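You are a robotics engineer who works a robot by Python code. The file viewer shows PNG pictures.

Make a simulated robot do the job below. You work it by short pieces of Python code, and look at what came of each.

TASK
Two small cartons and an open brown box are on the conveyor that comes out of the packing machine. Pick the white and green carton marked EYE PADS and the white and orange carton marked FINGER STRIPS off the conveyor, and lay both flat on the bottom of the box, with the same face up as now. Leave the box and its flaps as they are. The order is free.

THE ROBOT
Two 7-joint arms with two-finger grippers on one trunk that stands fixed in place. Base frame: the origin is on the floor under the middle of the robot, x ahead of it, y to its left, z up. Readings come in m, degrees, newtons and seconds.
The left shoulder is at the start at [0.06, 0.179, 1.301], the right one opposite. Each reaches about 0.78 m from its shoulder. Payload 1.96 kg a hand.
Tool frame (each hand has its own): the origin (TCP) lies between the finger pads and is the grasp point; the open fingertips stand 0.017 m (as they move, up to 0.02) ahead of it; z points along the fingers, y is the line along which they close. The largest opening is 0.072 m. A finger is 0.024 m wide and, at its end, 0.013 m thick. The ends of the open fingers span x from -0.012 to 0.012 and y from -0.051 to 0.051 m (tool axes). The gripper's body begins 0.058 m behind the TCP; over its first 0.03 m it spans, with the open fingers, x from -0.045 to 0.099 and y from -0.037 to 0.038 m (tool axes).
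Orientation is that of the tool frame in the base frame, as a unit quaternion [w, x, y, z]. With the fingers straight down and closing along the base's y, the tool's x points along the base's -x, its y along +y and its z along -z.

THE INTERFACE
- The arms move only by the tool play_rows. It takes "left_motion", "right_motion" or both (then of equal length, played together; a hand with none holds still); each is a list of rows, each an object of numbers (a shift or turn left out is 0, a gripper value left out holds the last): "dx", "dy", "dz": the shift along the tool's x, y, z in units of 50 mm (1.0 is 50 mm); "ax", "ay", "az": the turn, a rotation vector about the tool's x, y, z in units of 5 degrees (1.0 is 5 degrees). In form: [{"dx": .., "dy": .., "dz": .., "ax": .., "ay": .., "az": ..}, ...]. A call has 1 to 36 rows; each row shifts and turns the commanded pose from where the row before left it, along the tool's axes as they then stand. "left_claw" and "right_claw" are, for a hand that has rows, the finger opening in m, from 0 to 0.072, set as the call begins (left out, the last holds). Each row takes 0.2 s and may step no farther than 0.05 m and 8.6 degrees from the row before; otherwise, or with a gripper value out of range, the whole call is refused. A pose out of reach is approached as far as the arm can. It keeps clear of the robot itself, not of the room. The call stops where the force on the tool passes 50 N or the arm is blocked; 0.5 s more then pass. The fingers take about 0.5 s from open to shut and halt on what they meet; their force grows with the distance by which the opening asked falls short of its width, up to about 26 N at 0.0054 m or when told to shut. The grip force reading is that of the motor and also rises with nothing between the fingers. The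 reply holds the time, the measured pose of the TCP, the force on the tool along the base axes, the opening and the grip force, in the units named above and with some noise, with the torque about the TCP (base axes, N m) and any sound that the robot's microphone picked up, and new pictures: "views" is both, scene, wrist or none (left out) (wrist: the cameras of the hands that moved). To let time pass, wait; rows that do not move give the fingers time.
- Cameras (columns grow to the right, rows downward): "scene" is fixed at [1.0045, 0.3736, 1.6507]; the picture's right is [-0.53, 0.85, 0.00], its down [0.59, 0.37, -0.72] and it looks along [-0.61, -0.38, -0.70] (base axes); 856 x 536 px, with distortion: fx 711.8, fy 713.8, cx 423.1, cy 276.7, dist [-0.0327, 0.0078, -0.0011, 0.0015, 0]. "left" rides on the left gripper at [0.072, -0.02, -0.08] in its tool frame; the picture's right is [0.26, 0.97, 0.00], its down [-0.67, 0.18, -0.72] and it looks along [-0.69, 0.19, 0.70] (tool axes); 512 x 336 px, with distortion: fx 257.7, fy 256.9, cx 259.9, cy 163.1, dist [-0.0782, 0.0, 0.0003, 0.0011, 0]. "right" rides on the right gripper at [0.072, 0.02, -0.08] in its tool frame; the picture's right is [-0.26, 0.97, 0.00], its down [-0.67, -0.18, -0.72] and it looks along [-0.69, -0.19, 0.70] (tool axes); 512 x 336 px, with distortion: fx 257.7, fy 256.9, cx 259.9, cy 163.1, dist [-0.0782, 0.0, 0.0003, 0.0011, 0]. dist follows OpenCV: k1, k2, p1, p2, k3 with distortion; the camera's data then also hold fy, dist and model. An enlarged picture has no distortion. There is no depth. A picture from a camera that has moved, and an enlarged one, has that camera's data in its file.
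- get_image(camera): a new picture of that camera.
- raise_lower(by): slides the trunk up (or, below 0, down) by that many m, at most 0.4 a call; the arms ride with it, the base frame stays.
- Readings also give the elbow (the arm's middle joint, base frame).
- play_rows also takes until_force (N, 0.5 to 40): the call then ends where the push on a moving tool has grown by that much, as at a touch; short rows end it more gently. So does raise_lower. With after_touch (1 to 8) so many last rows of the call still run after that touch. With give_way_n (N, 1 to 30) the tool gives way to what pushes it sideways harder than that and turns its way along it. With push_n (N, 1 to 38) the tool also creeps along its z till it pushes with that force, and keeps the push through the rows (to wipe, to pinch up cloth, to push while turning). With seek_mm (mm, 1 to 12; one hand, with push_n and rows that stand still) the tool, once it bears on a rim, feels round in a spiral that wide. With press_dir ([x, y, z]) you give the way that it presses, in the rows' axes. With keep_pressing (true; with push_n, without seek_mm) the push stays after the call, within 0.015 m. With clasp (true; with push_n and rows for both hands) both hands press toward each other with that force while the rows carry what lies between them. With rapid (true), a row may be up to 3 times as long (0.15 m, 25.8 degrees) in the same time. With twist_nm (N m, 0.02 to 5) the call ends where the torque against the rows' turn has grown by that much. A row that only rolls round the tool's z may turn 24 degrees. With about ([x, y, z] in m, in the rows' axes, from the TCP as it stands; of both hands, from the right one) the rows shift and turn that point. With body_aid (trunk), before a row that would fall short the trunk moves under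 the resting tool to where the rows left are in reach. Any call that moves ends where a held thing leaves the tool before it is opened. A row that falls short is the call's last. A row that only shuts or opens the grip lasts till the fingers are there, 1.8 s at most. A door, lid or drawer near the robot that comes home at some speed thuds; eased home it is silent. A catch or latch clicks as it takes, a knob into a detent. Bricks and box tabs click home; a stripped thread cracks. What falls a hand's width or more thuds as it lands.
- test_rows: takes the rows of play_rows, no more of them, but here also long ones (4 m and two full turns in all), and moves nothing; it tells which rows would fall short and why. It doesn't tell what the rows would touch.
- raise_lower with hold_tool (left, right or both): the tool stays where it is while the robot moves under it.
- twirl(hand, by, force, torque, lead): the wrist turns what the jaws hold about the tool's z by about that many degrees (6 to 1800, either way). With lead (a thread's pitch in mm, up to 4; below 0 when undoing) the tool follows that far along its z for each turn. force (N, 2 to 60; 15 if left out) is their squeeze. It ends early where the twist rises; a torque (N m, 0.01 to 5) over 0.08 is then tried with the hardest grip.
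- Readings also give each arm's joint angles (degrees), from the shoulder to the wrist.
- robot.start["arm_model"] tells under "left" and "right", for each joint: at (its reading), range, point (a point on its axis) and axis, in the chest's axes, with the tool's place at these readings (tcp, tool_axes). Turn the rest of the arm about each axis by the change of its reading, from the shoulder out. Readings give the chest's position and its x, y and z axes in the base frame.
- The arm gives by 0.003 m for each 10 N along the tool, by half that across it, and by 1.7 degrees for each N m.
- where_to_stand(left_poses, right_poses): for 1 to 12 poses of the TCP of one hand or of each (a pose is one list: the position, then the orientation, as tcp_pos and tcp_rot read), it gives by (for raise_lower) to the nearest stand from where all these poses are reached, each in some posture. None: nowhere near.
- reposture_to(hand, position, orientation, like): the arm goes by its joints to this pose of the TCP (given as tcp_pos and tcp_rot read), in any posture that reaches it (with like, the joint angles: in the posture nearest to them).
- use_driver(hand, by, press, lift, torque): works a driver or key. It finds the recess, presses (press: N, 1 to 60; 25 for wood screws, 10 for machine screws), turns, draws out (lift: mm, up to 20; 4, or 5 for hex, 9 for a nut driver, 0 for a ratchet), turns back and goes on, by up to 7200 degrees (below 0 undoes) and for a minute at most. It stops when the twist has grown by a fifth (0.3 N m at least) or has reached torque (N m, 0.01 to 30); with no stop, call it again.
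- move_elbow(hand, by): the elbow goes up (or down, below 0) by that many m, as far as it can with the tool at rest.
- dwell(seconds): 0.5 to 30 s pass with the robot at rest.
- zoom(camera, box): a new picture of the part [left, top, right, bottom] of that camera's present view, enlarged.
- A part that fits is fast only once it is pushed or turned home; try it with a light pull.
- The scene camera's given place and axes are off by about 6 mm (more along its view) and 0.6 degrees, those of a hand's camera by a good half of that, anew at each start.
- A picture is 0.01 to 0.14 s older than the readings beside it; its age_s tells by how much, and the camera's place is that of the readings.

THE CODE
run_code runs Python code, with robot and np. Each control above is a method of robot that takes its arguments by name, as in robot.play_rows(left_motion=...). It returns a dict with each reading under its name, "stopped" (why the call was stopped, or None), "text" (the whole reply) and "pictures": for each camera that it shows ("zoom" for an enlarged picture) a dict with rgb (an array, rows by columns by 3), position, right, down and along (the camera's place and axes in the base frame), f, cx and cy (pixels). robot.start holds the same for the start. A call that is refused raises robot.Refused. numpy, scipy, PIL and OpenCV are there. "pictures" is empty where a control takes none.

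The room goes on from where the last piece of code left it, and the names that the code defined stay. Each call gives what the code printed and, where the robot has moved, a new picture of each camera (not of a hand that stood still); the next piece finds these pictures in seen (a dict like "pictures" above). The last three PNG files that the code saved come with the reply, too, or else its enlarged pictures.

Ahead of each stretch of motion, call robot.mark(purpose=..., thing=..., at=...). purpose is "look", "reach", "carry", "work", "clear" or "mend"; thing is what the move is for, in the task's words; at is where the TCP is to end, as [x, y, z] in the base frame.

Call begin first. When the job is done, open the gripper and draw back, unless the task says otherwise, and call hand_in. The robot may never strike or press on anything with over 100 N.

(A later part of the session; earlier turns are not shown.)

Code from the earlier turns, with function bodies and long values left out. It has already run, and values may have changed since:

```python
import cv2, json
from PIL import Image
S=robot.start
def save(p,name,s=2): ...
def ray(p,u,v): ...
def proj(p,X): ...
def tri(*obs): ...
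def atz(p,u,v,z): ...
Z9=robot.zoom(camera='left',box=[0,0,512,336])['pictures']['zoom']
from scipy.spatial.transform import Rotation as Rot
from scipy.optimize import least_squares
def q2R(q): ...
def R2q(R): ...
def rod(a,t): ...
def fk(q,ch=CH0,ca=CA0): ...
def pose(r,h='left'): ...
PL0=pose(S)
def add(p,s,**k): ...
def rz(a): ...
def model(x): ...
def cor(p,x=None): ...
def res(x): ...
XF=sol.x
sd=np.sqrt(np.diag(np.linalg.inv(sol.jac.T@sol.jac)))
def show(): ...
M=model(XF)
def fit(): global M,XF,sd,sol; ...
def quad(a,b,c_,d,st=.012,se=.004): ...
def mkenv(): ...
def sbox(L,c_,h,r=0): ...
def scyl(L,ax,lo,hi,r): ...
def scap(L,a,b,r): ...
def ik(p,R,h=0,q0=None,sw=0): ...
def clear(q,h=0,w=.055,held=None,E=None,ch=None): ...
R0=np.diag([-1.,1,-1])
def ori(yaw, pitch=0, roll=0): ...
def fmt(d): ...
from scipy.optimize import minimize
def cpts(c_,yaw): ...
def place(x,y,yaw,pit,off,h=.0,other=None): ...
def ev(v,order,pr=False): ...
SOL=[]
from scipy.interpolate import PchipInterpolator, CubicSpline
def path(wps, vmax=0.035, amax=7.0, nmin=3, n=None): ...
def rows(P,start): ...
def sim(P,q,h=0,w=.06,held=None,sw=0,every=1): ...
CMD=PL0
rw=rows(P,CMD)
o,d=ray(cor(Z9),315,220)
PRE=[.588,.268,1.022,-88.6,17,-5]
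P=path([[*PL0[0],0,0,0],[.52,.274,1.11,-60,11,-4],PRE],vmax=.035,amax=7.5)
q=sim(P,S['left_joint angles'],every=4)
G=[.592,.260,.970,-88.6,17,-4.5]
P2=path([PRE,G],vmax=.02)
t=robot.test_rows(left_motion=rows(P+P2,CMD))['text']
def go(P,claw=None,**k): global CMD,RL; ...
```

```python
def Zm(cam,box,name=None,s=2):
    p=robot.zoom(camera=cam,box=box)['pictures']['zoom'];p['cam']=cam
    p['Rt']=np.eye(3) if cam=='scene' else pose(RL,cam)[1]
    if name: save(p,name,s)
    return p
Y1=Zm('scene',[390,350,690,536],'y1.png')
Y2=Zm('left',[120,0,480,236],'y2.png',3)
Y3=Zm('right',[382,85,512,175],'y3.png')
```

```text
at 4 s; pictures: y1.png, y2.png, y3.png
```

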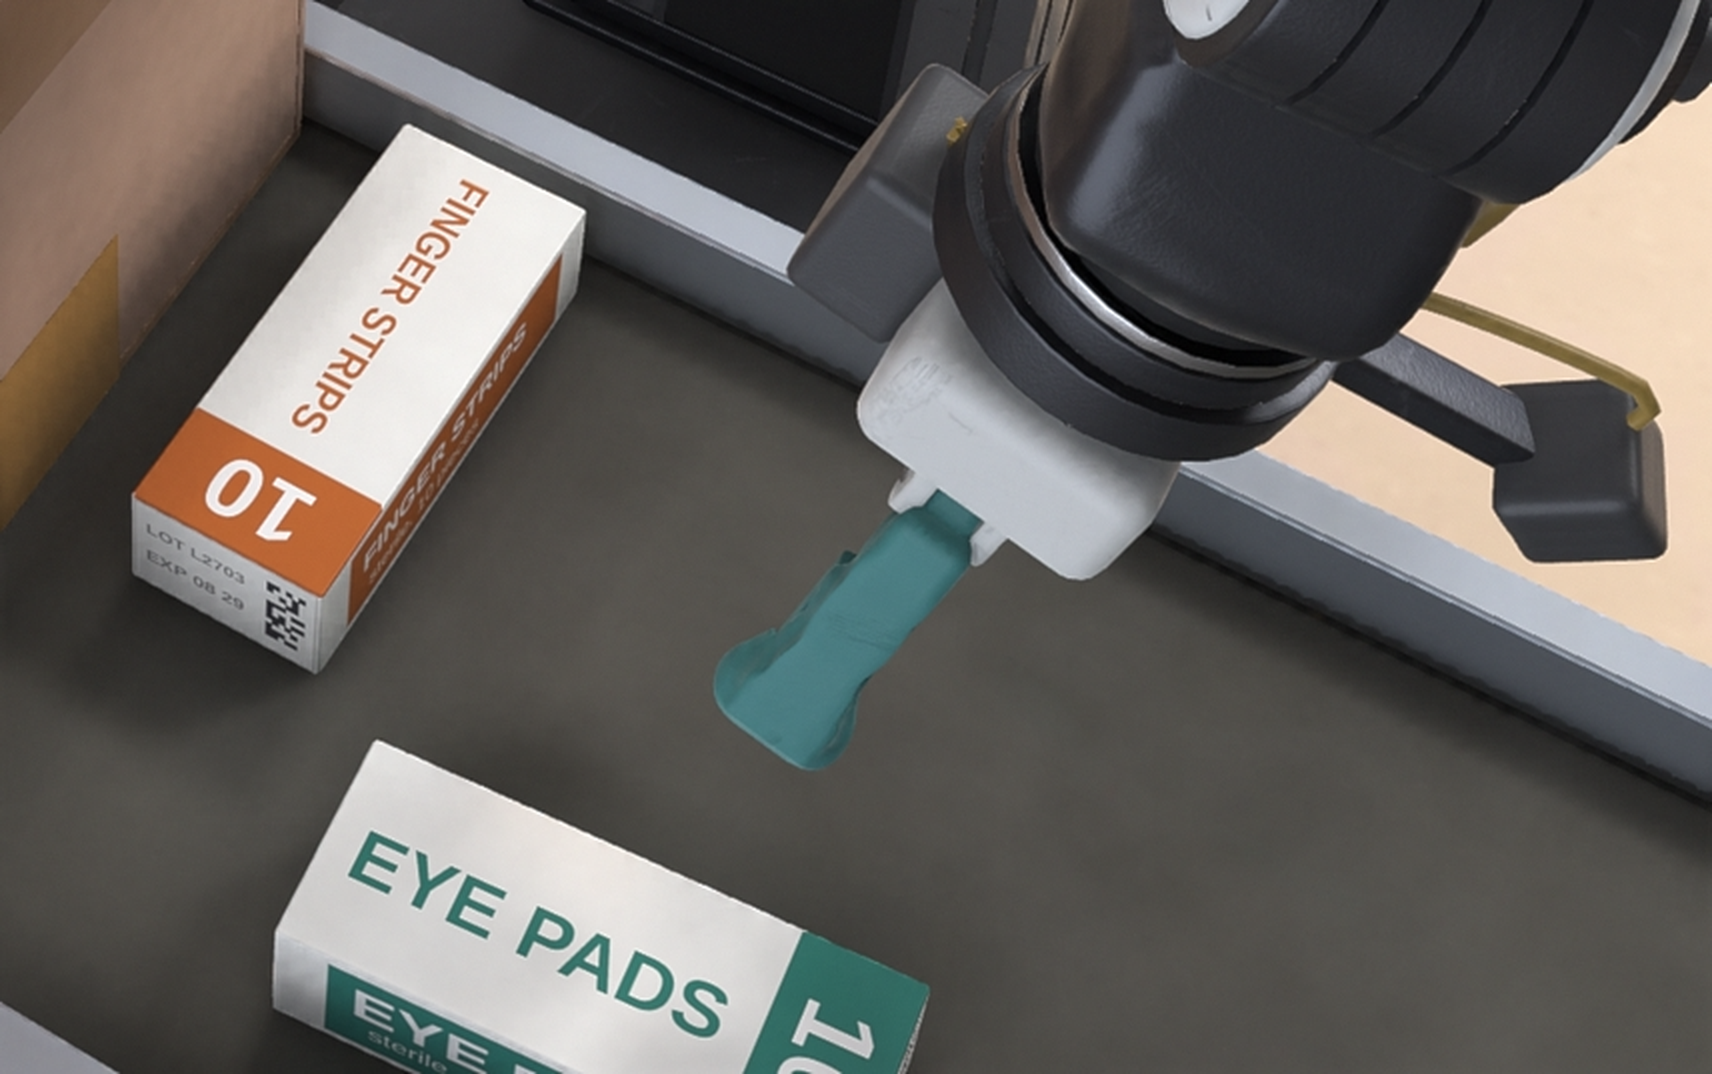

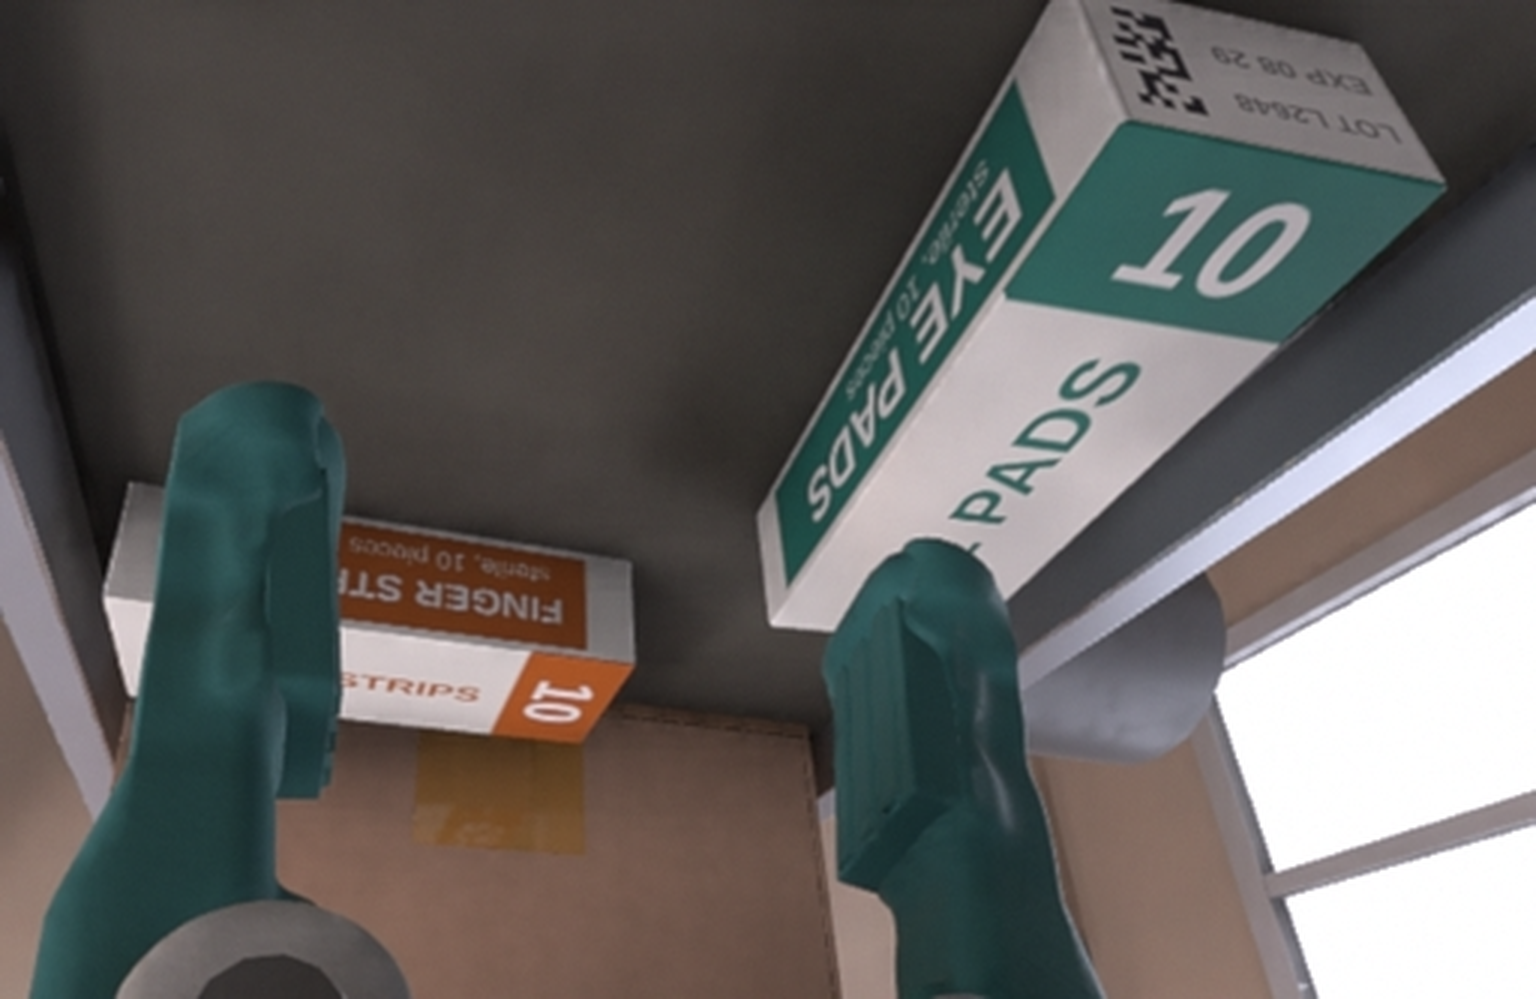

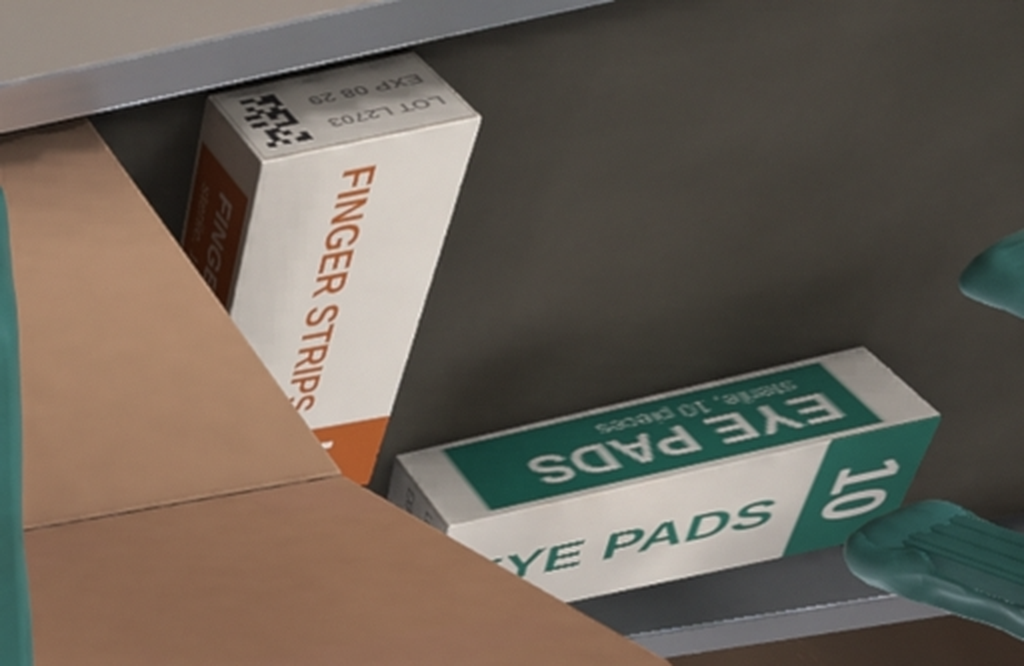

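```python
_model0=model
def model(x):
    M=_model0(x);cx,cy,a=x[47:50];l,w,h=x[34:37]
    for n,(sx,sy) in zip('EFGH',[(-1,-1),(-1,1),(1,1),(1,-1)]):
        M[n+'b2']=np.array([cx,cy,x[18]])+rz(a)@[sx*l/2,sy*w/2,0];M[n+'2']=M[n+'b2']+[0,0,h]
    return M
add(Y1,2,E2=(376,739),F2=(930,990),H2=(276,931),Hb2=(273,1006))
add(Y2,3,F2=(1127,121),G2=(1447,185),Gb2=(1359,42),E2=(771,626),Eb2=(756,513),B=(104,595),Bb=(129,482),C=(636,662),Cb=(631,561),D=(585,743),b_fp=(811,727))
add(Y3,2,F2=(941,416),Fb2=(864,346),Eb2=(396,456),E2=(449,524),B=(482,117),A=(263,161))
x0=np.r_[XF,.67,.26,.05];fit();print(XF[47:],sd[47:])
for k in M:
    if k[0] in 'ft': print(k,M[k])
c=cor(Y2);a=atz(c,1200/3,420/3,XF[18]);print(a)
for uv in ((1500,315),(1500,375),(1100,630)): print(atz(c,uv[0]/3,uv[1]/3,XF[18]+.022))
print(atz(cor(Y1),30,520,XF[18]+.022))
```

```text
scene [-0.0006 -0.0028  0.0064  0.0067  0.0025  0.0025] +- [0.002  0.0021 0.0023 0.0021 0.0024 0.0024]
left [-0.0056 -0.0016  0.0009 -0.0065  0.0002 -0.0016] +- [0.0006 0.0006 0.0016 0.0021 0.0015 0.0023]
right [ 0.003   0.      0.0016 -0.0032  0.0019 -0.0033] +- [0.0009 0.0006 0.0016 0.0015 0.0017 0.0022]
belt [0.9417] +- [0.0015]
box [ 0.6098 -0.0207 -0.0038  0.199   0.2402  0.1261] +- [0.0008 0.0008 0.0033 0.0011 0.0012 0.0009]
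FS [ 0.5704  0.1502 -0.0023  0.1105  0.0435  0.0281] +- [0.0003 0.0005 0.0028 0.0003 0.0002 0.0002]
EP [0.5937 0.2748 0.0221 0.0434 0.1098 0.0285] +- [0.0004 0.0006 0.003  0.0002 0.0003 0.0002]
pivot [ 0.0108  0.0246 -0.0521] +- [0.0012 0.0005 0.0017]
flaps [ 0.0991  0.4275  0.4573  0.198   0.1946 -0.0014  0.0041] +- [0.001  0.0104 0.0146 0.0065 0.0146 0.0009 0.0008]
0.8001885991116172
H right [-1.544   0.2323]
Eb right [-1.722   0.6061]
fn_p scene [0.7262 4.3008]
fn_m scene [-2.1034  2.9317]
fp_n scene [ 0.8225 -1.6379]
fm_f scene [-0.3017 -1.5888]
Eb2 right [ 0.3876 -1.6264]
[0.6637 0.2529 0.088 ] [0.0005 0.0006 0.003 ]
t_np [0.5107 0.0998 1.0678]
t_nm [ 0.5098 -0.1404  1.0678]
t_fp [0.7097 0.099  1.0678]
t_fm [ 0.7088 -0.1412  1.0678]
fn_p [0.4717 0.1013 1.158 ]
ff_p [0.7515 0.1003 1.1567]
fn_m [ 0.4707 -0.1417  1.158 ]
ff_m [ 0.7505 -0.1428  1.1567]
fp_f [0.7057 0.1165 1.165 ]
fm_f [ 0.7046 -0.1584  1.165 ]
fp_n [0.5149 0.1172 1.165 ]
fm_n [ 0.5139 -0.1576  1.165 ]
[0.719  0.2464 0.9417]
[0.7173 0.2934 0.9637]
[0.7303 0.2847 0.9637]
[0.7268 0.203  0.9637]
[0.7257 0.1765 0.9637]
at 4 s; pictures: none, as the robot has not moved
```

```python
Y4=Zm('left',[270,100,440,260],'y4.png',2)
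Y5=Zm('right',[440,90,512,165],'y5.png',2)
def tocam(p,r=None):
    c=cor(p);t,R=pose(RL if r is None else r);q=dict(c);q['position']=R.T@(c['position']-t)
    for k in('right','down','along'):q[k]=R.T@c[k]
    return q
T2=tocam(Y2)
def sym(T,a,b,s):
    f=lambda v:np.r_[proj(T,[-v[0],v[1],v[2]])[0]-np.array(a)/s,proj(T,v)[0]-np.array(b)/s]
    r=least_squares(f,[.008,.03,0]);return r.x,r.fun
def atx(T,u,v,x,s):
    o,d=ray(T,u/s,v/s);return o+d*(x-o[0])/d[0]
for xx in(.007,.009,.011):
    print(xx,'+y pad base',atx(T2,918,790,xx,3),atx(T2,842,868,-xx,3),'end',atx(T2,900,598,xx,3),atx(T2,836,665,-xx,3),'-y',atx(T2,335,680,xx,3),atx(T2,328,470,xx,3))
print('tips',atx(T2,935,538,.006,3),atx(T2,270,380,.006,3))
ENV=mkenv();ZF=XF[18]+.004
q=np.array(RL['left_joint angles'])
for pit in(0,5,10):
  for rol in(-11,-13,-15):
    G=[.6655,.247,.972,-85,pit,rol];P=path([PRE,[.652,.25,1.015,-85,pit,rol-4],G],vmax=.02,amax=5)
    s=''
    for h in(0,-.03):
        q2,e=ik(*P[-1],h,q);s+=f' h{h} J4 {q2[3]:.0f} J6 {q2[5]:.0f} e{e:.4f}'
    print(pit,rol,s,robot.test_rows(left_motion=rows(P,CMD))['text'][:170])
```

```text
0.007 +y pad base [ 0.007   0.0289 -0.021 ] [-0.007   0.0282 -0.0205] end [0.007  0.0347 0.0084] [-0.007   0.034   0.0112] -y [ 0.007  -0.0245 -0.0203] [ 0.007  -0.03    0.0088]
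0.009 +y pad base [ 0.009   0.0273 -0.0229] [-0.009   0.0295 -0.0189] end [0.009  0.0329 0.0055] [-0.009   0.0355  0.0136] -y [ 0.009  -0.0243 -0.0222] [ 0.009  -0.0297  0.0059]
0.011 +y pad base [ 0.011   0.0257 -0.0248] [-0.011   0.0308 -0.0174] end [0.011  0.0311 0.0026] [-0.011   0.0369  0.0161] -y [ 0.011  -0.0242 -0.0242] [ 0.011  -0.0294  0.0031]
tips [0.006  0.0445 0.0245] [ 0.006  -0.0391  0.025 ]
0 -11  h0 J4 16 J6 64 e0.0171 h-0.03 J4 23 J6 57 e0.0000 every row is in reach
0 -13  h0 J4 21 J6 53 e0.0000 h-0.03 J4 32 J6 51 e0.0000 every row is in reach
0 -15  h0 J4 31 J6 46 e0.0000 h-0.03 J4 39 J6 45 e0.0000 every row is in reach
5 -11  h0 J4 16 J6 64 e0.0173 h-0.03 J4 20 J6 59 e0.0000 left hand would fall short: row 9 (row 9: joint 6 at its end (1 is at the shoulder); short by 0.004 m and 1.0 degrees; the last pose is in reach with the trunk moved by -
5 -13  h0 J4 16 J6 56 e0.0000 h-0.03 J4 31 J6 52 e0.0000 every row is in reach
5 -15  h0 J4 30 J6 47 e0.0000 h-0.03 J4 38 J6 46 e0.0000 every row is in reach
10 -11  h0 J4 16 J6 64 e0.0177 h-0.03 J4 16 J6 68 e0.0146 left hand would fall short: row 9 (row 9: joint 6 at its end (1 is at the shoulder); short by 0.006 m and 1.0 degrees; the last pose is in reach with the trunk moved by -
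10 -13  h0 J4 16 J6 62 e0.0170 h-0.03 J4 28 J6 54 e0.0000 every row is in reach
10 -15  h0 J4 27 J6 50 e0.0000 h-0.03 J4 36 J6 48 e0.0000 every row is in reach
at 4 s; pictures: scene, y4.png, y5.png
```

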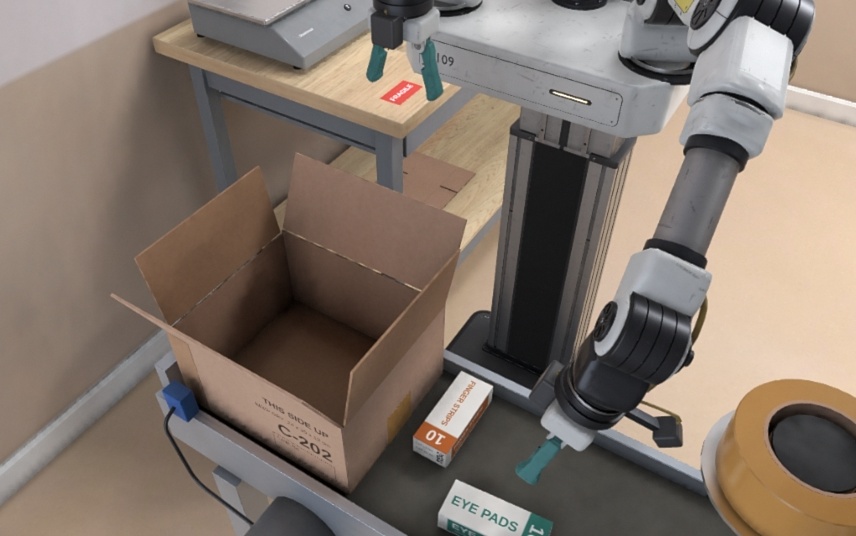

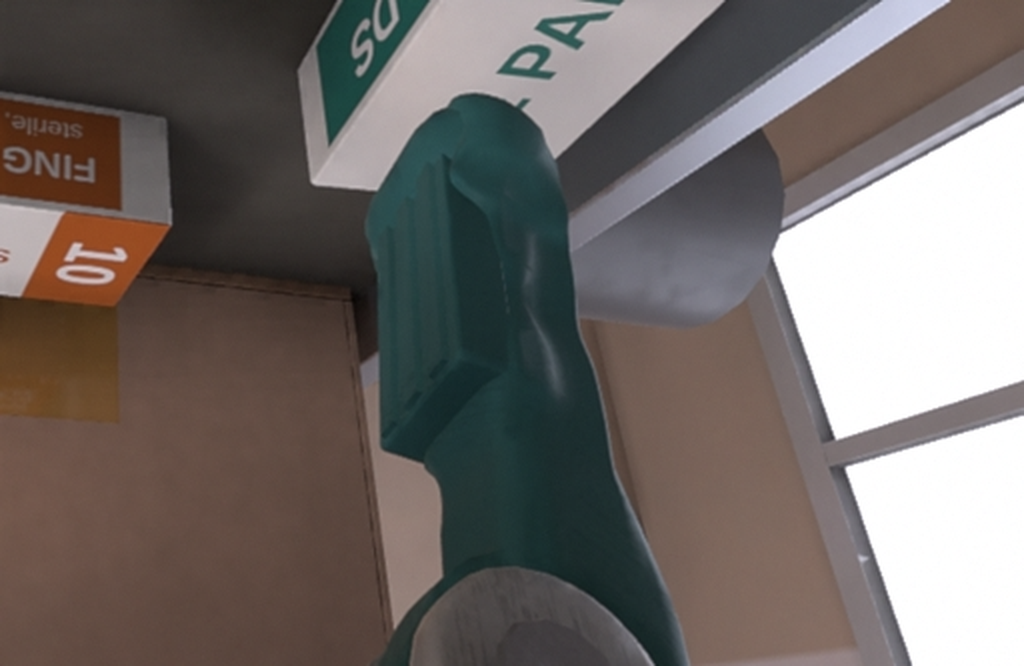

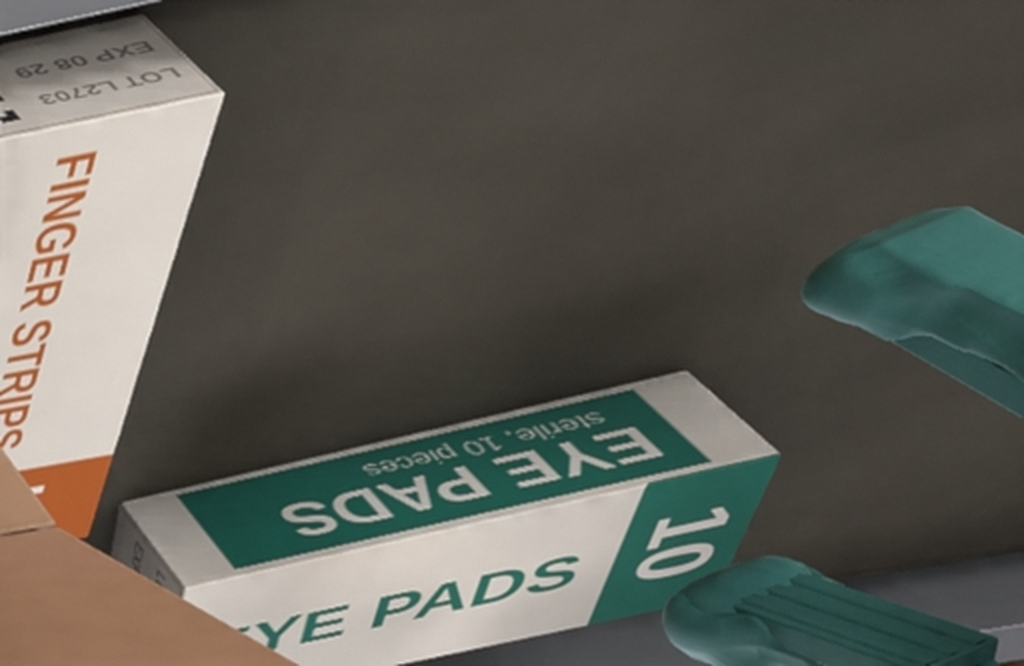

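```python
def place(x,y,yaw,pit,off,rol,h=.0,other=None):
    R=ori(yaw,pit,rol);cc=np.array([x,y,ZF+.014]);Rc=rz(np.radians(yaw))
    p=cc+Rc@[-off,0,.013]
    W=p-.188*R[:,2];az=np.degrees(np.arctan2(W[1]-.179,W[0]-.06))
    q,e=ik(p,R,h,[az,78,0,50,0,45,yaw-az])
    held=(R.T@(cc-p),R.T@Rc)
    d=clear(q,h,.055,held)
    if other is not None:
        o=clear(q,h,.055,held,E=other);d['o_f']=o['fing']+.008;d['o_c']=o['carton']+.004
    return q,e,d,p
CH0=np.array([.0035,.0011,1.3])
def ev(v,g,pr=False):
    ep=np.r_[v[:3]*[.01,.01,10],g[:3]];fs=np.r_[v[3:]*[.01,.01,10,5,.01],g[3]]
    a=place(*ep);b=place(*fs,other=cpts(ep[:2],ep[2]))
    D=np.array(list(a[2].values())+list(b[2].values()))*1000
    c_=2*np.log(np.exp(-D/2).sum())
    for q,e,_,_ in(a,b): c_+=e*3000+max(0,q[5]-52)**2*.3+max(0,32-q[3])**2*.1+max(0,abs(q[6])-150)**2*.05
    c_+=max(0,abs(fs[4])*1000-15)**2*.1+max(0,fs[3]-14)**2*.2+max(0,-fs[3]-5)**2*.3
    if pr:
        print(' EP',ep,a[0].round(),fmt(a[2]));print(' FS',fs,b[0].round(),fmt(b[2]))
    return c_
for g in((0,0,-12,4),(0,.015,-12,4),(8,.012,-14,4),(8,.012,-4,4)):
  for v0 in([62,-4,-8,57,3,9,0,-1],[62,-1,-6,57,-6.5,-9,2,1.5],[63.5,2,9,57,2,9,0,0]):
    s=minimize(ev,np.array(v0,float),args=(g,),method='L-BFGS-B',options=dict(eps=.03,maxiter=30,maxfun=400))
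    print(g,s.fun);ev(s.x,g,True)
```

```text
(0, 0, -12, 4) 0.005776974354663599
 EP [  0.6142  -0.0386 -93.5843   0.       0.     -12.    ] [-23.  85.   0.  37.  -5.  47. -68.] fing:46 body:41 cam:31 wrist:40 fore:13 cable:64 carton:42
 FS [ 0.5785  0.0225 92.3115  2.8395 -0.015   4.    ] [-17.  74.   0.  58.  -6.  46. 113.] fing:17 body:16 cam:48 wrist:26 fore:22 cable:32 carton:17 o_f:16 o_c:-0
(0, 0, -12, 4) -8.450053723826809
 EP [  0.6232   0.0076 -62.1764   0.       0.     -12.    ] [-20.  86.   0.  34. -11.  52. -36.] fing:38 body:49 cam:15 wrist:51 fore:16 cable:68 carton:29
 FS [  0.5716  -0.062  -86.174   15.3588   0.009    4.    ] [-19.  82.   0.  43.  19.  54. -78.] fing:14 body:20 cam:12 wrist:39 fore:20 cable:51 carton:19 o_f:16 o_c:16
(0, 0, -12, 4) 8.796724360396958
 EP [  0.5615   0.0222 150.1906   0.       0.     -12.    ] [-13.  76.   0.  53.  14.  55. 155.] fing:16 body:7 cam:34 wrist:13 fore:15 cable:5 carton:-5
 FS [ 0.5703  0.0197 89.9231 -0.0071  0.0006  4.    ] [-18.  73.   0.  61.  -2.  43. 109.] fing:10 body:12 cam:39 wrist:19 fore:19 cable:43 carton:21 o_f:-1 o_c:-0
(0, 0.015, -12, 4) 0.0035763119914020113
 EP [  0.6148  -0.0417 -85.3189   0.       0.015  -12.    ] [-22.  83.   0.  40.  -7.  47. -59.] fing:46 body:40 cam:25 wrist:39 fore:14 cable:66 carton:39
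 FS [ 0.5788  0.0224 91.8901  1.4179 -0.0128  4.    ] [-16.  74.   0.  58.  -4.  45. 111.] fing:18 body:17 cam:48 wrist:27 fore:23 cable:31 carton:17 o_f:17 o_c:-0
(0, 0.015, -12, 4) -8.794290386934295
 EP [  0.6308  -0.0032 -61.236    0.       0.015  -12.    ] [-20.  86.   0.  34. -11.  52. -35.] fing:38 body:49 cam:14 wrist:51 fore:16 cable:66 carton:29
 FS [  0.5711  -0.0593 -87.0031  15.1077   0.0153   4.    ] [-18.  81.   0.  44.  19.  54. -79.] fing:13 body:20 cam:13 wrist:39 fore:22 cable:49 carton:22 o_f:14 o_c:16
(0, 0.015, -12, 4) 221.07437642399233
 EP [  0.6571  -0.0833 155.266    0.       0.015  -12.    ] [-28. 101. -75.  16.  91.  64. 166.] fing:35 body:51 cam:-5 wrist:71 fore:1 cable:54 carton:28
 FS [ 0.587   0.0186 87.7455  0.0085  0.0001  4.    ] [-17.  77.   0.  52.  -1.  47. 106.] fing:26 body:28 cam:54 wrist:35 fore:26 cable:43 carton:21 o_f:52 o_c:12
(8, 0.012, -14, 4) 0.03855156004154658
 EP [  0.6161  -0.0438 -76.4096   8.       0.012  -14.    ] [-21.  78.   0.  50.  -2.  36. -54.] fing:44 body:33 cam:18 wrist:32 fore:13 cable:59 carton:34
 FS [ 0.5788  0.0229 91.5887  1.211  -0.0122  4.    ] [-16.  74.   0.  58.  -3.  45. 110.] fing:18 body:17 cam:48 wrist:27 fore:23 cable:30 carton:17 o_f:17 o_c:-0
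(8, 0.012, -14, 4) -10.357296063598138
 EP [  0.6444  -0.0175 -64.0069   8.       0.012  -14.    ] [-19.  85.   0.  37.  -6.  43. -42.] fing:21 body:39 cam:17 wrist:55 fore:17 cable:61 carton:17
 FS [  0.5735  -0.0564 -86.3146  15.1239   0.015    4.    ] [-18.  81.   0.  44.  19.  54. -79.] fing:15 body:22 cam:14 wrist:40 fore:22 cable:47 carton:24 o_f:16 o_c:20
(8, 0.012, -14, 4) 11.324061846829888
 EP [  0.5804  -0.0376 -11.4616   8.       0.012  -14.    ] [-28.  78.   0.  51. -21.  49.  29.] fing:26 body:-1 cam:-11 wrist:-0 fore:-8 cable:57 carton:8
 FS [ 0.5806  0.0216 88.2147  0.0262  0.0001  4.    ] [-17.  75.   0.  56.  -2.  45. 107.] fing:20 body:22 cam:49 wrist:29 fore:24 cable:40 carton:18 o_f:24 o_c:-0
(8, 0.012, -4, 4) 0.0030687626651516916
 EP [  0.6077  -0.0462 -77.3547   8.       0.012   -4.    ] [-20.  85.   0.  36.   6.  52. -61.] fing:43 body:41 cam:23 wrist:49 fore:23 cable:64 carton:32
 FS [ 0.5783  0.0217 91.2411  2.1249 -0.0131  4.    ] [-17.  74.   0.  58.  -5.  45. 111.] fing:17 body:18 cam:48 wrist:26 fore:22 cable:33 carton:18 o_f:18 o_c:-0
(8, 0.012, -4, 4) -9.034571433706436
 EP [  0.6341  -0.0044 -52.4364   8.       0.012   -4.    ] [-17.  87.   0.  32.   2.  52. -37.] fing:38 body:44 cam:14 wrist:47 fore:25 cable:40 carton:20
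 FS [  0.5723  -0.0608 -86.5998  15.3954   0.0155   4.    ] [-18.  81.   0.  44.  20.  54. -79.] fing:14 body:21 cam:13 wrist:39 fore:21 cable:49 carton:20 o_f:18 o_c:15
(8, 0.012, -4, 4) 128.9819914437929
 EP [  0.6856  -0.0319 -13.7996   8.       0.012   -4.    ] [-28. 102. -78.  16.  77.  60.   0.] fing:31 body:25 cam:13 wrist:65 fore:-1 cable:59 carton:-13
 FS [ 0.5593  0.0202 88.9818 -0.3166 -0.0002  4.    ] [-18.  70.   0.  66.  -1.  40. 108.] fing:-1 body:1 cam:28 wrist:9 fore:13 cable:41 carton:20 o_f:43 o_c:49
at 4 s; pictures: none, as the robot has not moved
```

```python
CMD=pose(RL)
G=[.6615,.261,.9715,-85,4,-12.5]
PRE2=[.653,.262,1.008,-85,4,-14]
P=path([[*CMD[0],*PRE[3:]],[.635,.264,1.019,-86,7,-13],PRE2],vmax=.025,amax=5)
t=robot.test_rows(left_motion=rows(P+path([PRE2,G],vmax=.012),CMD))['text'];print(t,len(P))
if t.startswith('every'):
    robot.mark(purpose='reach',thing='white and green carton marked EYE PADS',at=G[:3])
    go(P)
```

```text
every row is in reach 6
stopped None pos [0.6536 0.2622 1.008 ] err [0.6 0.2 0. ] [ 0.0891 -0.0713 -0.4107]
left_wrist_force [0.4, 0.3, -0.7]
left_torque [-0.04, -0.01, -0.01]
left_gripper_width 0.0597
left_finger_force 0.0
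left_joint angles [15.8, 76.8, 14.6, 46.8, -11.7, 43.9, -92.5]
left_elbow [0.3242, 0.2462, 1.329]
chest position [0.0033, 0.0009, 1.3]
at 6 s; pictures: scene, left
```

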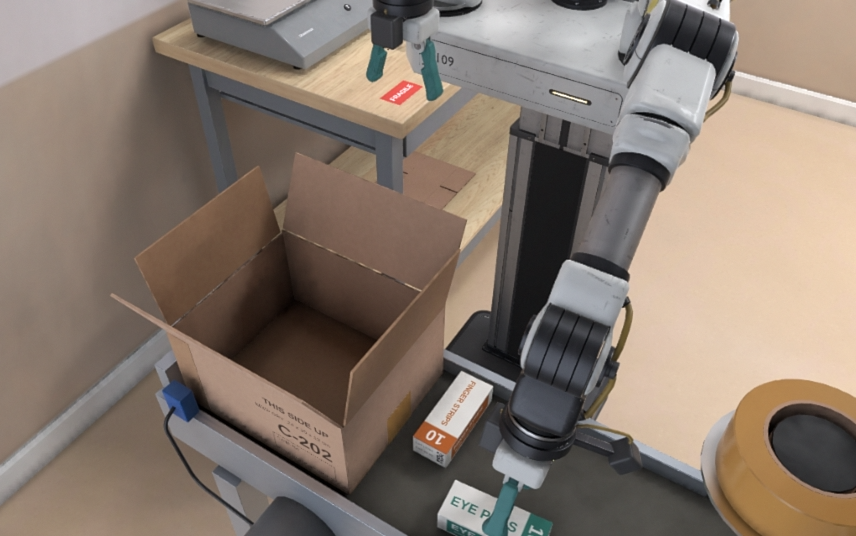

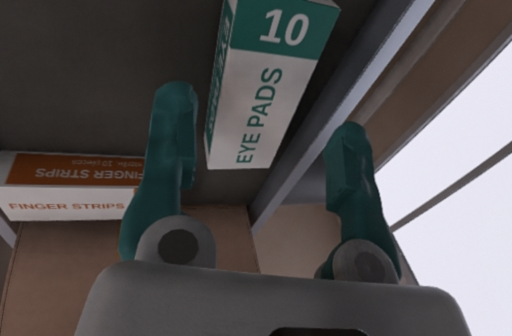

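```python
Y6=Zm('left',[0,0,380,250])
def overlay(p,segs,name,s=3,pts=None,gain=1.):
    im=cv2.resize(np.clip(p['rgb']*gain,0,255).astype(np.uint8),None,fx=s,fy=s,interpolation=cv2.INTER_CUBIC);c=cor(p)
    for a,b in segs:
        u=(proj(c,np.array([a,b]))+.5)*s-.5
        if np.abs(u).max()<1e4: cv2.line(im,tuple(int(v) for v in u[0].round()),tuple(int(v) for v in u[1].round()),(255,255,0),1,cv2.LINE_AA)
    Image.fromarray(im).save(name)
def loop(ns): return [(M[ns[i]],M[ns[(i+1)%len(ns)]]) for i in range(len(ns))]
overlay(Y6,loop(['E2','F2','G2','H2'])+loop('ABCD')+loop(['b_np','b_fp'])+loop(['Bb','Cb'])+loop(['Eb2','Fb2']),'y6.png',gain=1.3)
```

```text
at 6 s; pictures: y6.png
```

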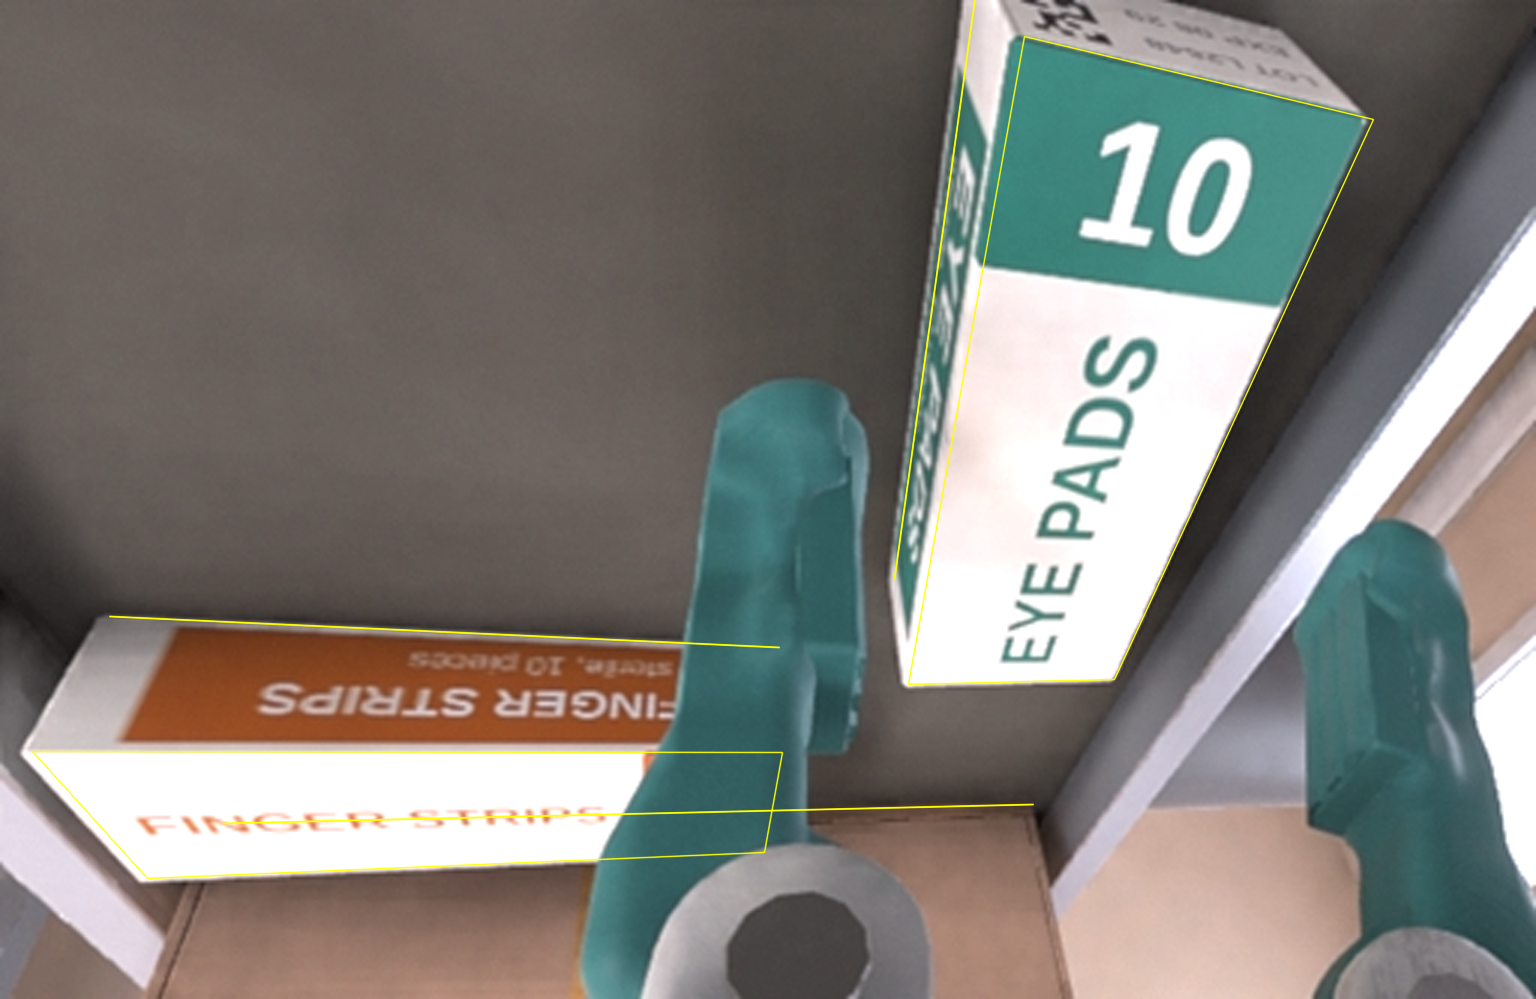

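```python
G=[.6605,.261,.971,-85,4,-12.5]
r=go(path([PRE2,G],vmax=.012),until_force=6)
if r['stopped'] is None:
    r=go([CMD,CMD],.038);print(r['text'])
Y7=Zm('left',[100,0,450,300],'y7.png',3)
Y8=Zm('right',[412,110,512,175],'y8.png',2)
```

```text
stopped None pos [0.6634 0.2604 0.9713] err [ 2.9 -0.6  0.3] [-0.1542 -0.0102  0.1524]
left_wrist_force [0.6, -0.6, 0.9]
left_torque [0.01, 0.01, -0.02]
left_gripper_width 0.0597
left_finger_force 0.1
left_joint angles [12.8, 91.3, 15.0, 25.1, -11.3, 52.1, -94.0]
left_elbow [0.3226, 0.2298, 1.2623]
chest position [0.0034, 0.0008, 1.3]
stopped None pos [0.6631 0.2605 0.9711] err [ 2.6 -0.5  0.1] [-0.0527 -0.0923  0.0029]
left_wrist_force [-0.5, 0.8, 0.5]
left_torque [0.0, 0.0, 0.0]
left_gripper_width 0.0446
left_finger_force 24.7
left_joint angles [13.0, 90.3, 14.8, 27.2, -11.4, 50.8, -93.8]
left_elbow [0.3221, 0.2316, 1.2664]
chest position [0.0034, 0.0008, 1.3]
time_s: 9.6
left_tcp_pos: [0.6631, 0.2605, 0.9711]
left_tcp_rot: [0.1, 0.674, 0.73, 0.057]
left_wrist_force: [-0.5, 0.8, 0.5]
left_mean force: [-0.1, 0.13, -0.07]
left_torque: [0.0, 0.0, 0.0]
left_gripper_width: 0.0446
left_finger_force: 24.7
left_joint angles: [13.0, 90.3, 14.8, 27.2, -11.4, 50.8, -93.8]
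left_elbow: [0.3221, 0.2316, 1.2664]
right_tcp_pos: [0.332, -0.0694, 1.2196]
right_tcp_rot: [0.0, 0.0, 1.0, -0.001]
right_wrist_force: [0.3, 0.4, -0.5]
right_mean force: [0.01, 0.14, -0.11]
right_torque: [0.0, -0.01, -0.01]
right_gripper_width: 0.0721
right_finger_force: 0.0
right_joint angles: [-0.9, -2.8, 20.6, 130.1, 1.2, 52.6, 20.7]
right_elbow: [0.0798, -0.1649, 1.5731]
left joints allow a turn about the tool's z of: [80.0, -270.0]
trunk travel left (down, up): [-0.846, 0.144]
chest position: [0.0034, 0.0008, 1.3]
chest axes: [[1.0, 0.0, -0.0021], [0.0, 1.0, -0.0005], [0.0021, 0.0005, 1.0]]
at 10 s; pictures: scene, left, y7.png, y8.png
```

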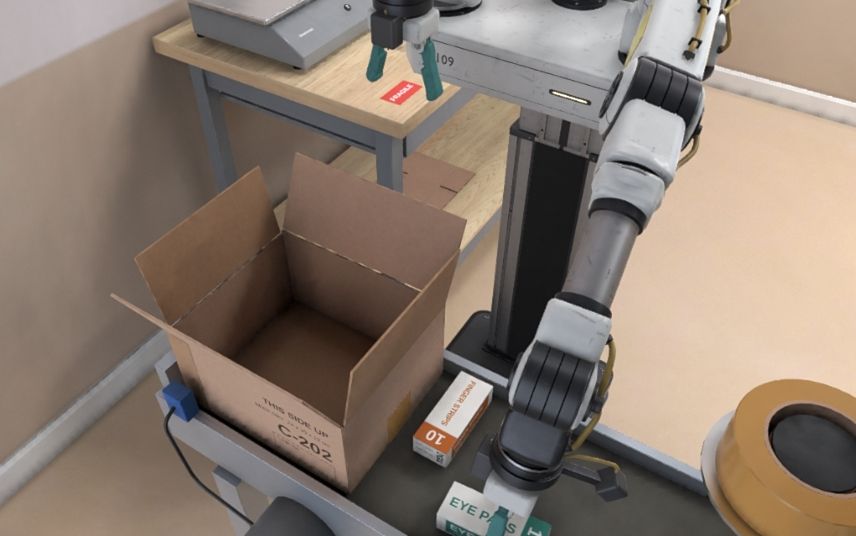

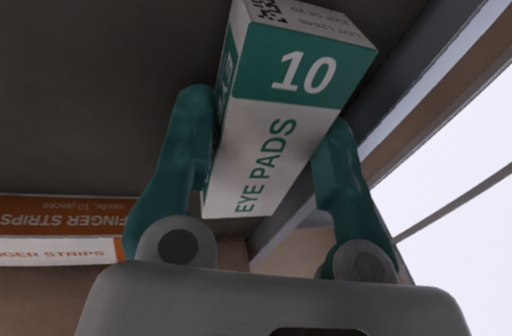

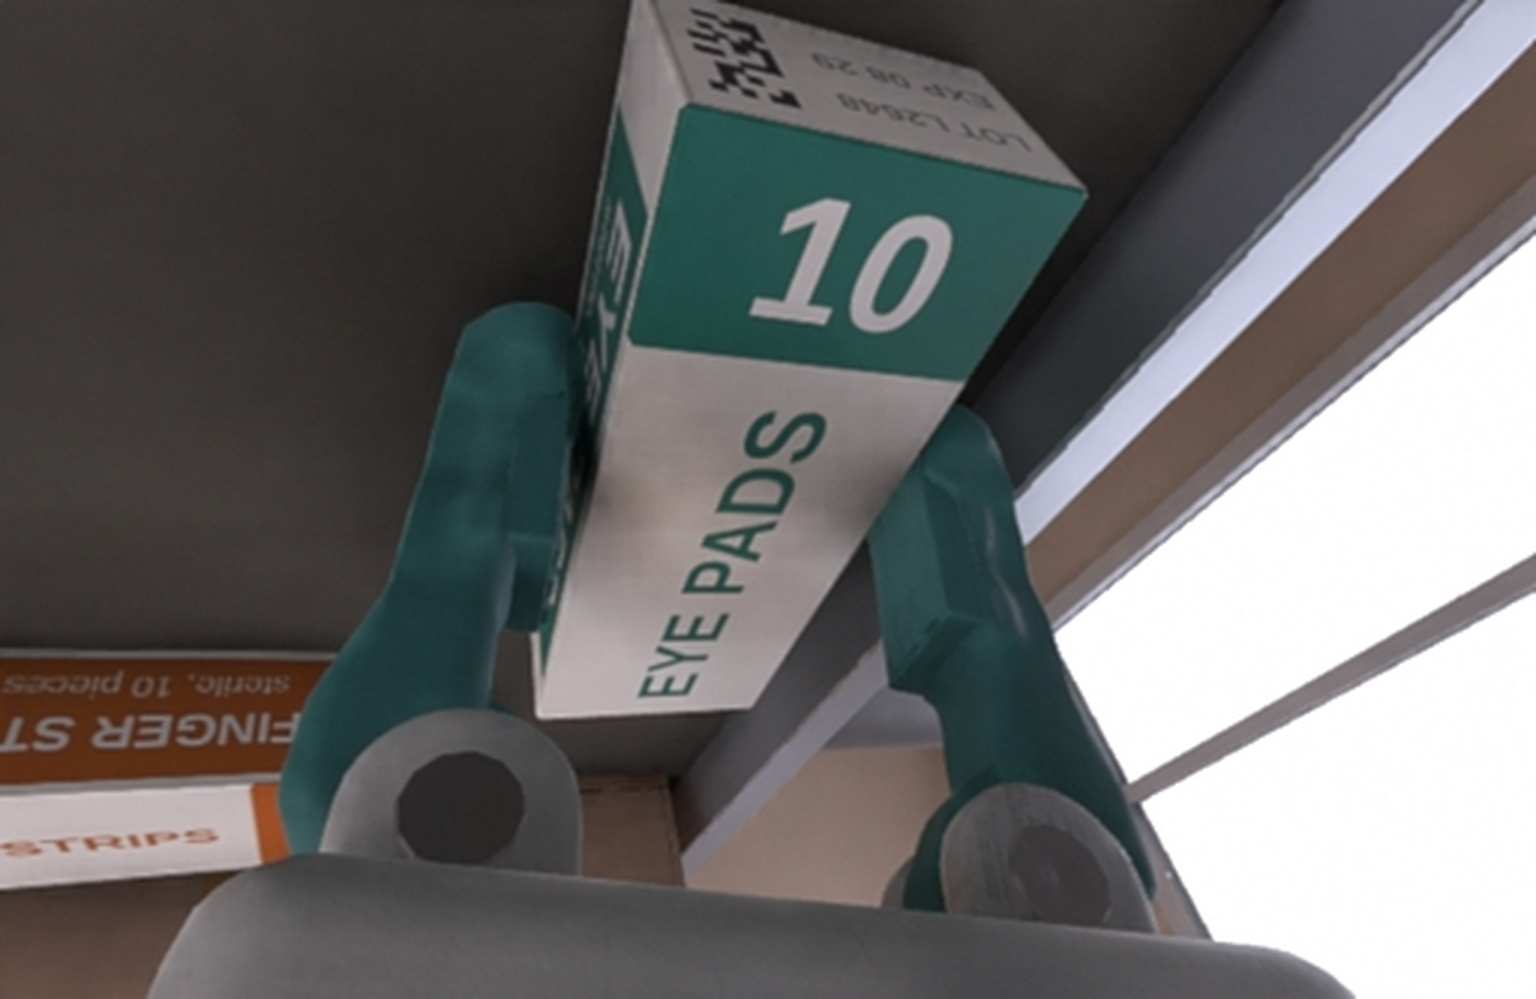

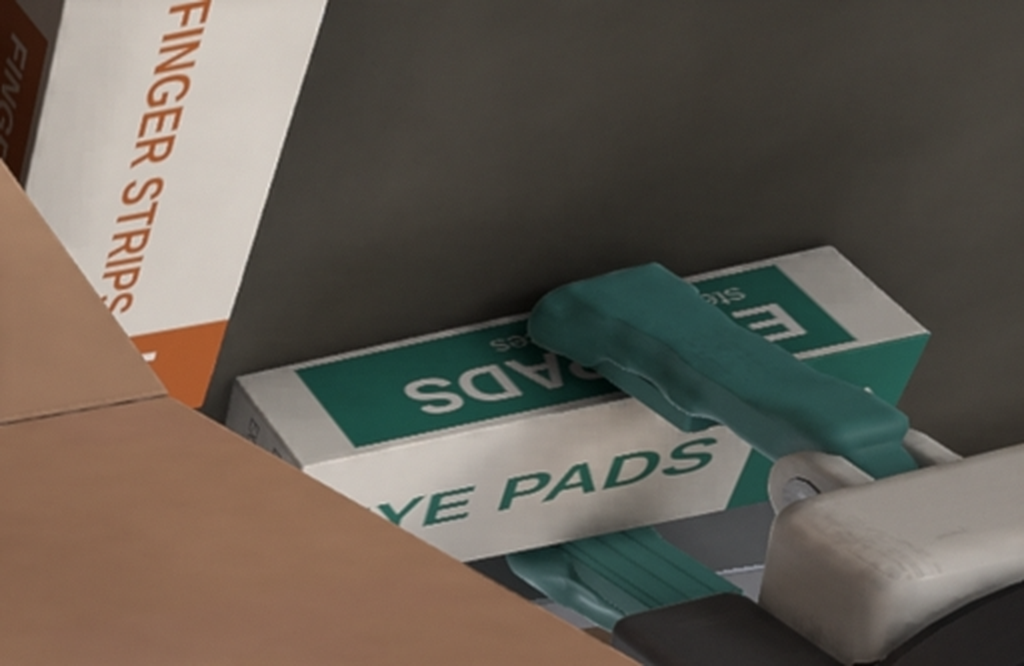

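```python
# carton frame: x = hand's front, y = hand's left, z up
def inhand(p,obs,s,v0):
    T=tocam(p)
    def f(v):
        Rc=Rot.from_rotvec(v[3:]).as_matrix()@v0[1]
        return np.concatenate([proj(T,v[:3]+Rc@(np.array(k)*[.055,.0217,.0142]))[0]-((np.array(uv)+.5)/s-.5) for k,uv in obs])
    r=least_squares(f,np.r_[v0[0],0,0,0],x_scale=.01);Rc=Rot.from_rotvec(r.x[3:]).as_matrix()@v0[1]
    e=Rot.from_matrix(Rc.T@R0).as_euler('ZXY',degrees=True)
    print('centre',r.x[:3],'tcp in carton',-Rc.T@r.x[:3],'hand yaw,pitch,roll vs carton',e[0],-e[2],-e[1],'res',np.abs(r.fun).max())
    return r.x[:3],Rc
t,R=pose(RL);h0=(R.T@(np.array([.6637,.2529,.956])-t),R.T@rz(np.radians(-85)))
HELD=inhand(Y7,[((-1,-1,1),(688,101)),((-1,1,1),(1089,193)),((-1,1,-1),(975,69)),((1,-1,1),(537,718)),((1,1,1),(752,707))],3,h0)
print('world',t+R@HELD[0],Rot.from_matrix(R@HELD[1]).as_euler('ZXY',degrees=True))
for g in((4,.008,-10,4),(4,.008,-10,0)):
    s=minimize(ev,np.array([63,-.5,-6,57,-6,-8.7,3,1.5]),args=(g,),method='L-BFGS-B',options=dict(eps=.03,maxiter=30,maxfun=400))
    print(g,s.fun);ev(s.x,g,True)
```

```text
centre [-0.0081 -0.0027  0.0141] tcp in carton [-0.0091 -0.0007  0.0138] hand yaw,pitch,roll vs carton 1.0602122599741661 3.9536540403998583 -13.424914922282369 res 0.9508424880759669
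world [0.6642 0.2515 0.9574] [-86.0691  -0.8355  -0.1213]
(4, 0.008, -10, 4) -10.241516122312296
 EP [  0.6335   0.0008 -56.338    4.       0.008  -10.    ] [-19.  87.   0.  32.  -7.  52. -34.] fing:34 body:44 cam:16 wrist:57 fore:19 cable:58 carton:23
 FS [  0.5726  -0.0568 -86.7078  15.1556   0.0149   4.    ] [-18.  81.   0.  44.  19.  54. -79.] fing:14 body:21 cam:14 wrist:40 fore:22 cable:47 carton:24 o_f:17 o_c:16
(4, 0.008, -10, 0) -13.536766254348729
 EP [  0.6334  -0.0003 -56.842    4.       0.008  -10.    ] [-19.  87.   0.  32.  -7.  52. -35.] fing:34 body:44 cam:17 wrist:57 fore:19 cable:59 carton:24
 FS [  0.5739  -0.0645 -91.2696  13.2744   0.012    0.    ] [-20.  81.   0.  45.  16.  51. -81.] fing:17 body:22 cam:19 wrist:36 fore:22 cable:52 carton:17 o_f:22 o_c:16
at 10 s; pictures: none, as the robot has not moved
```

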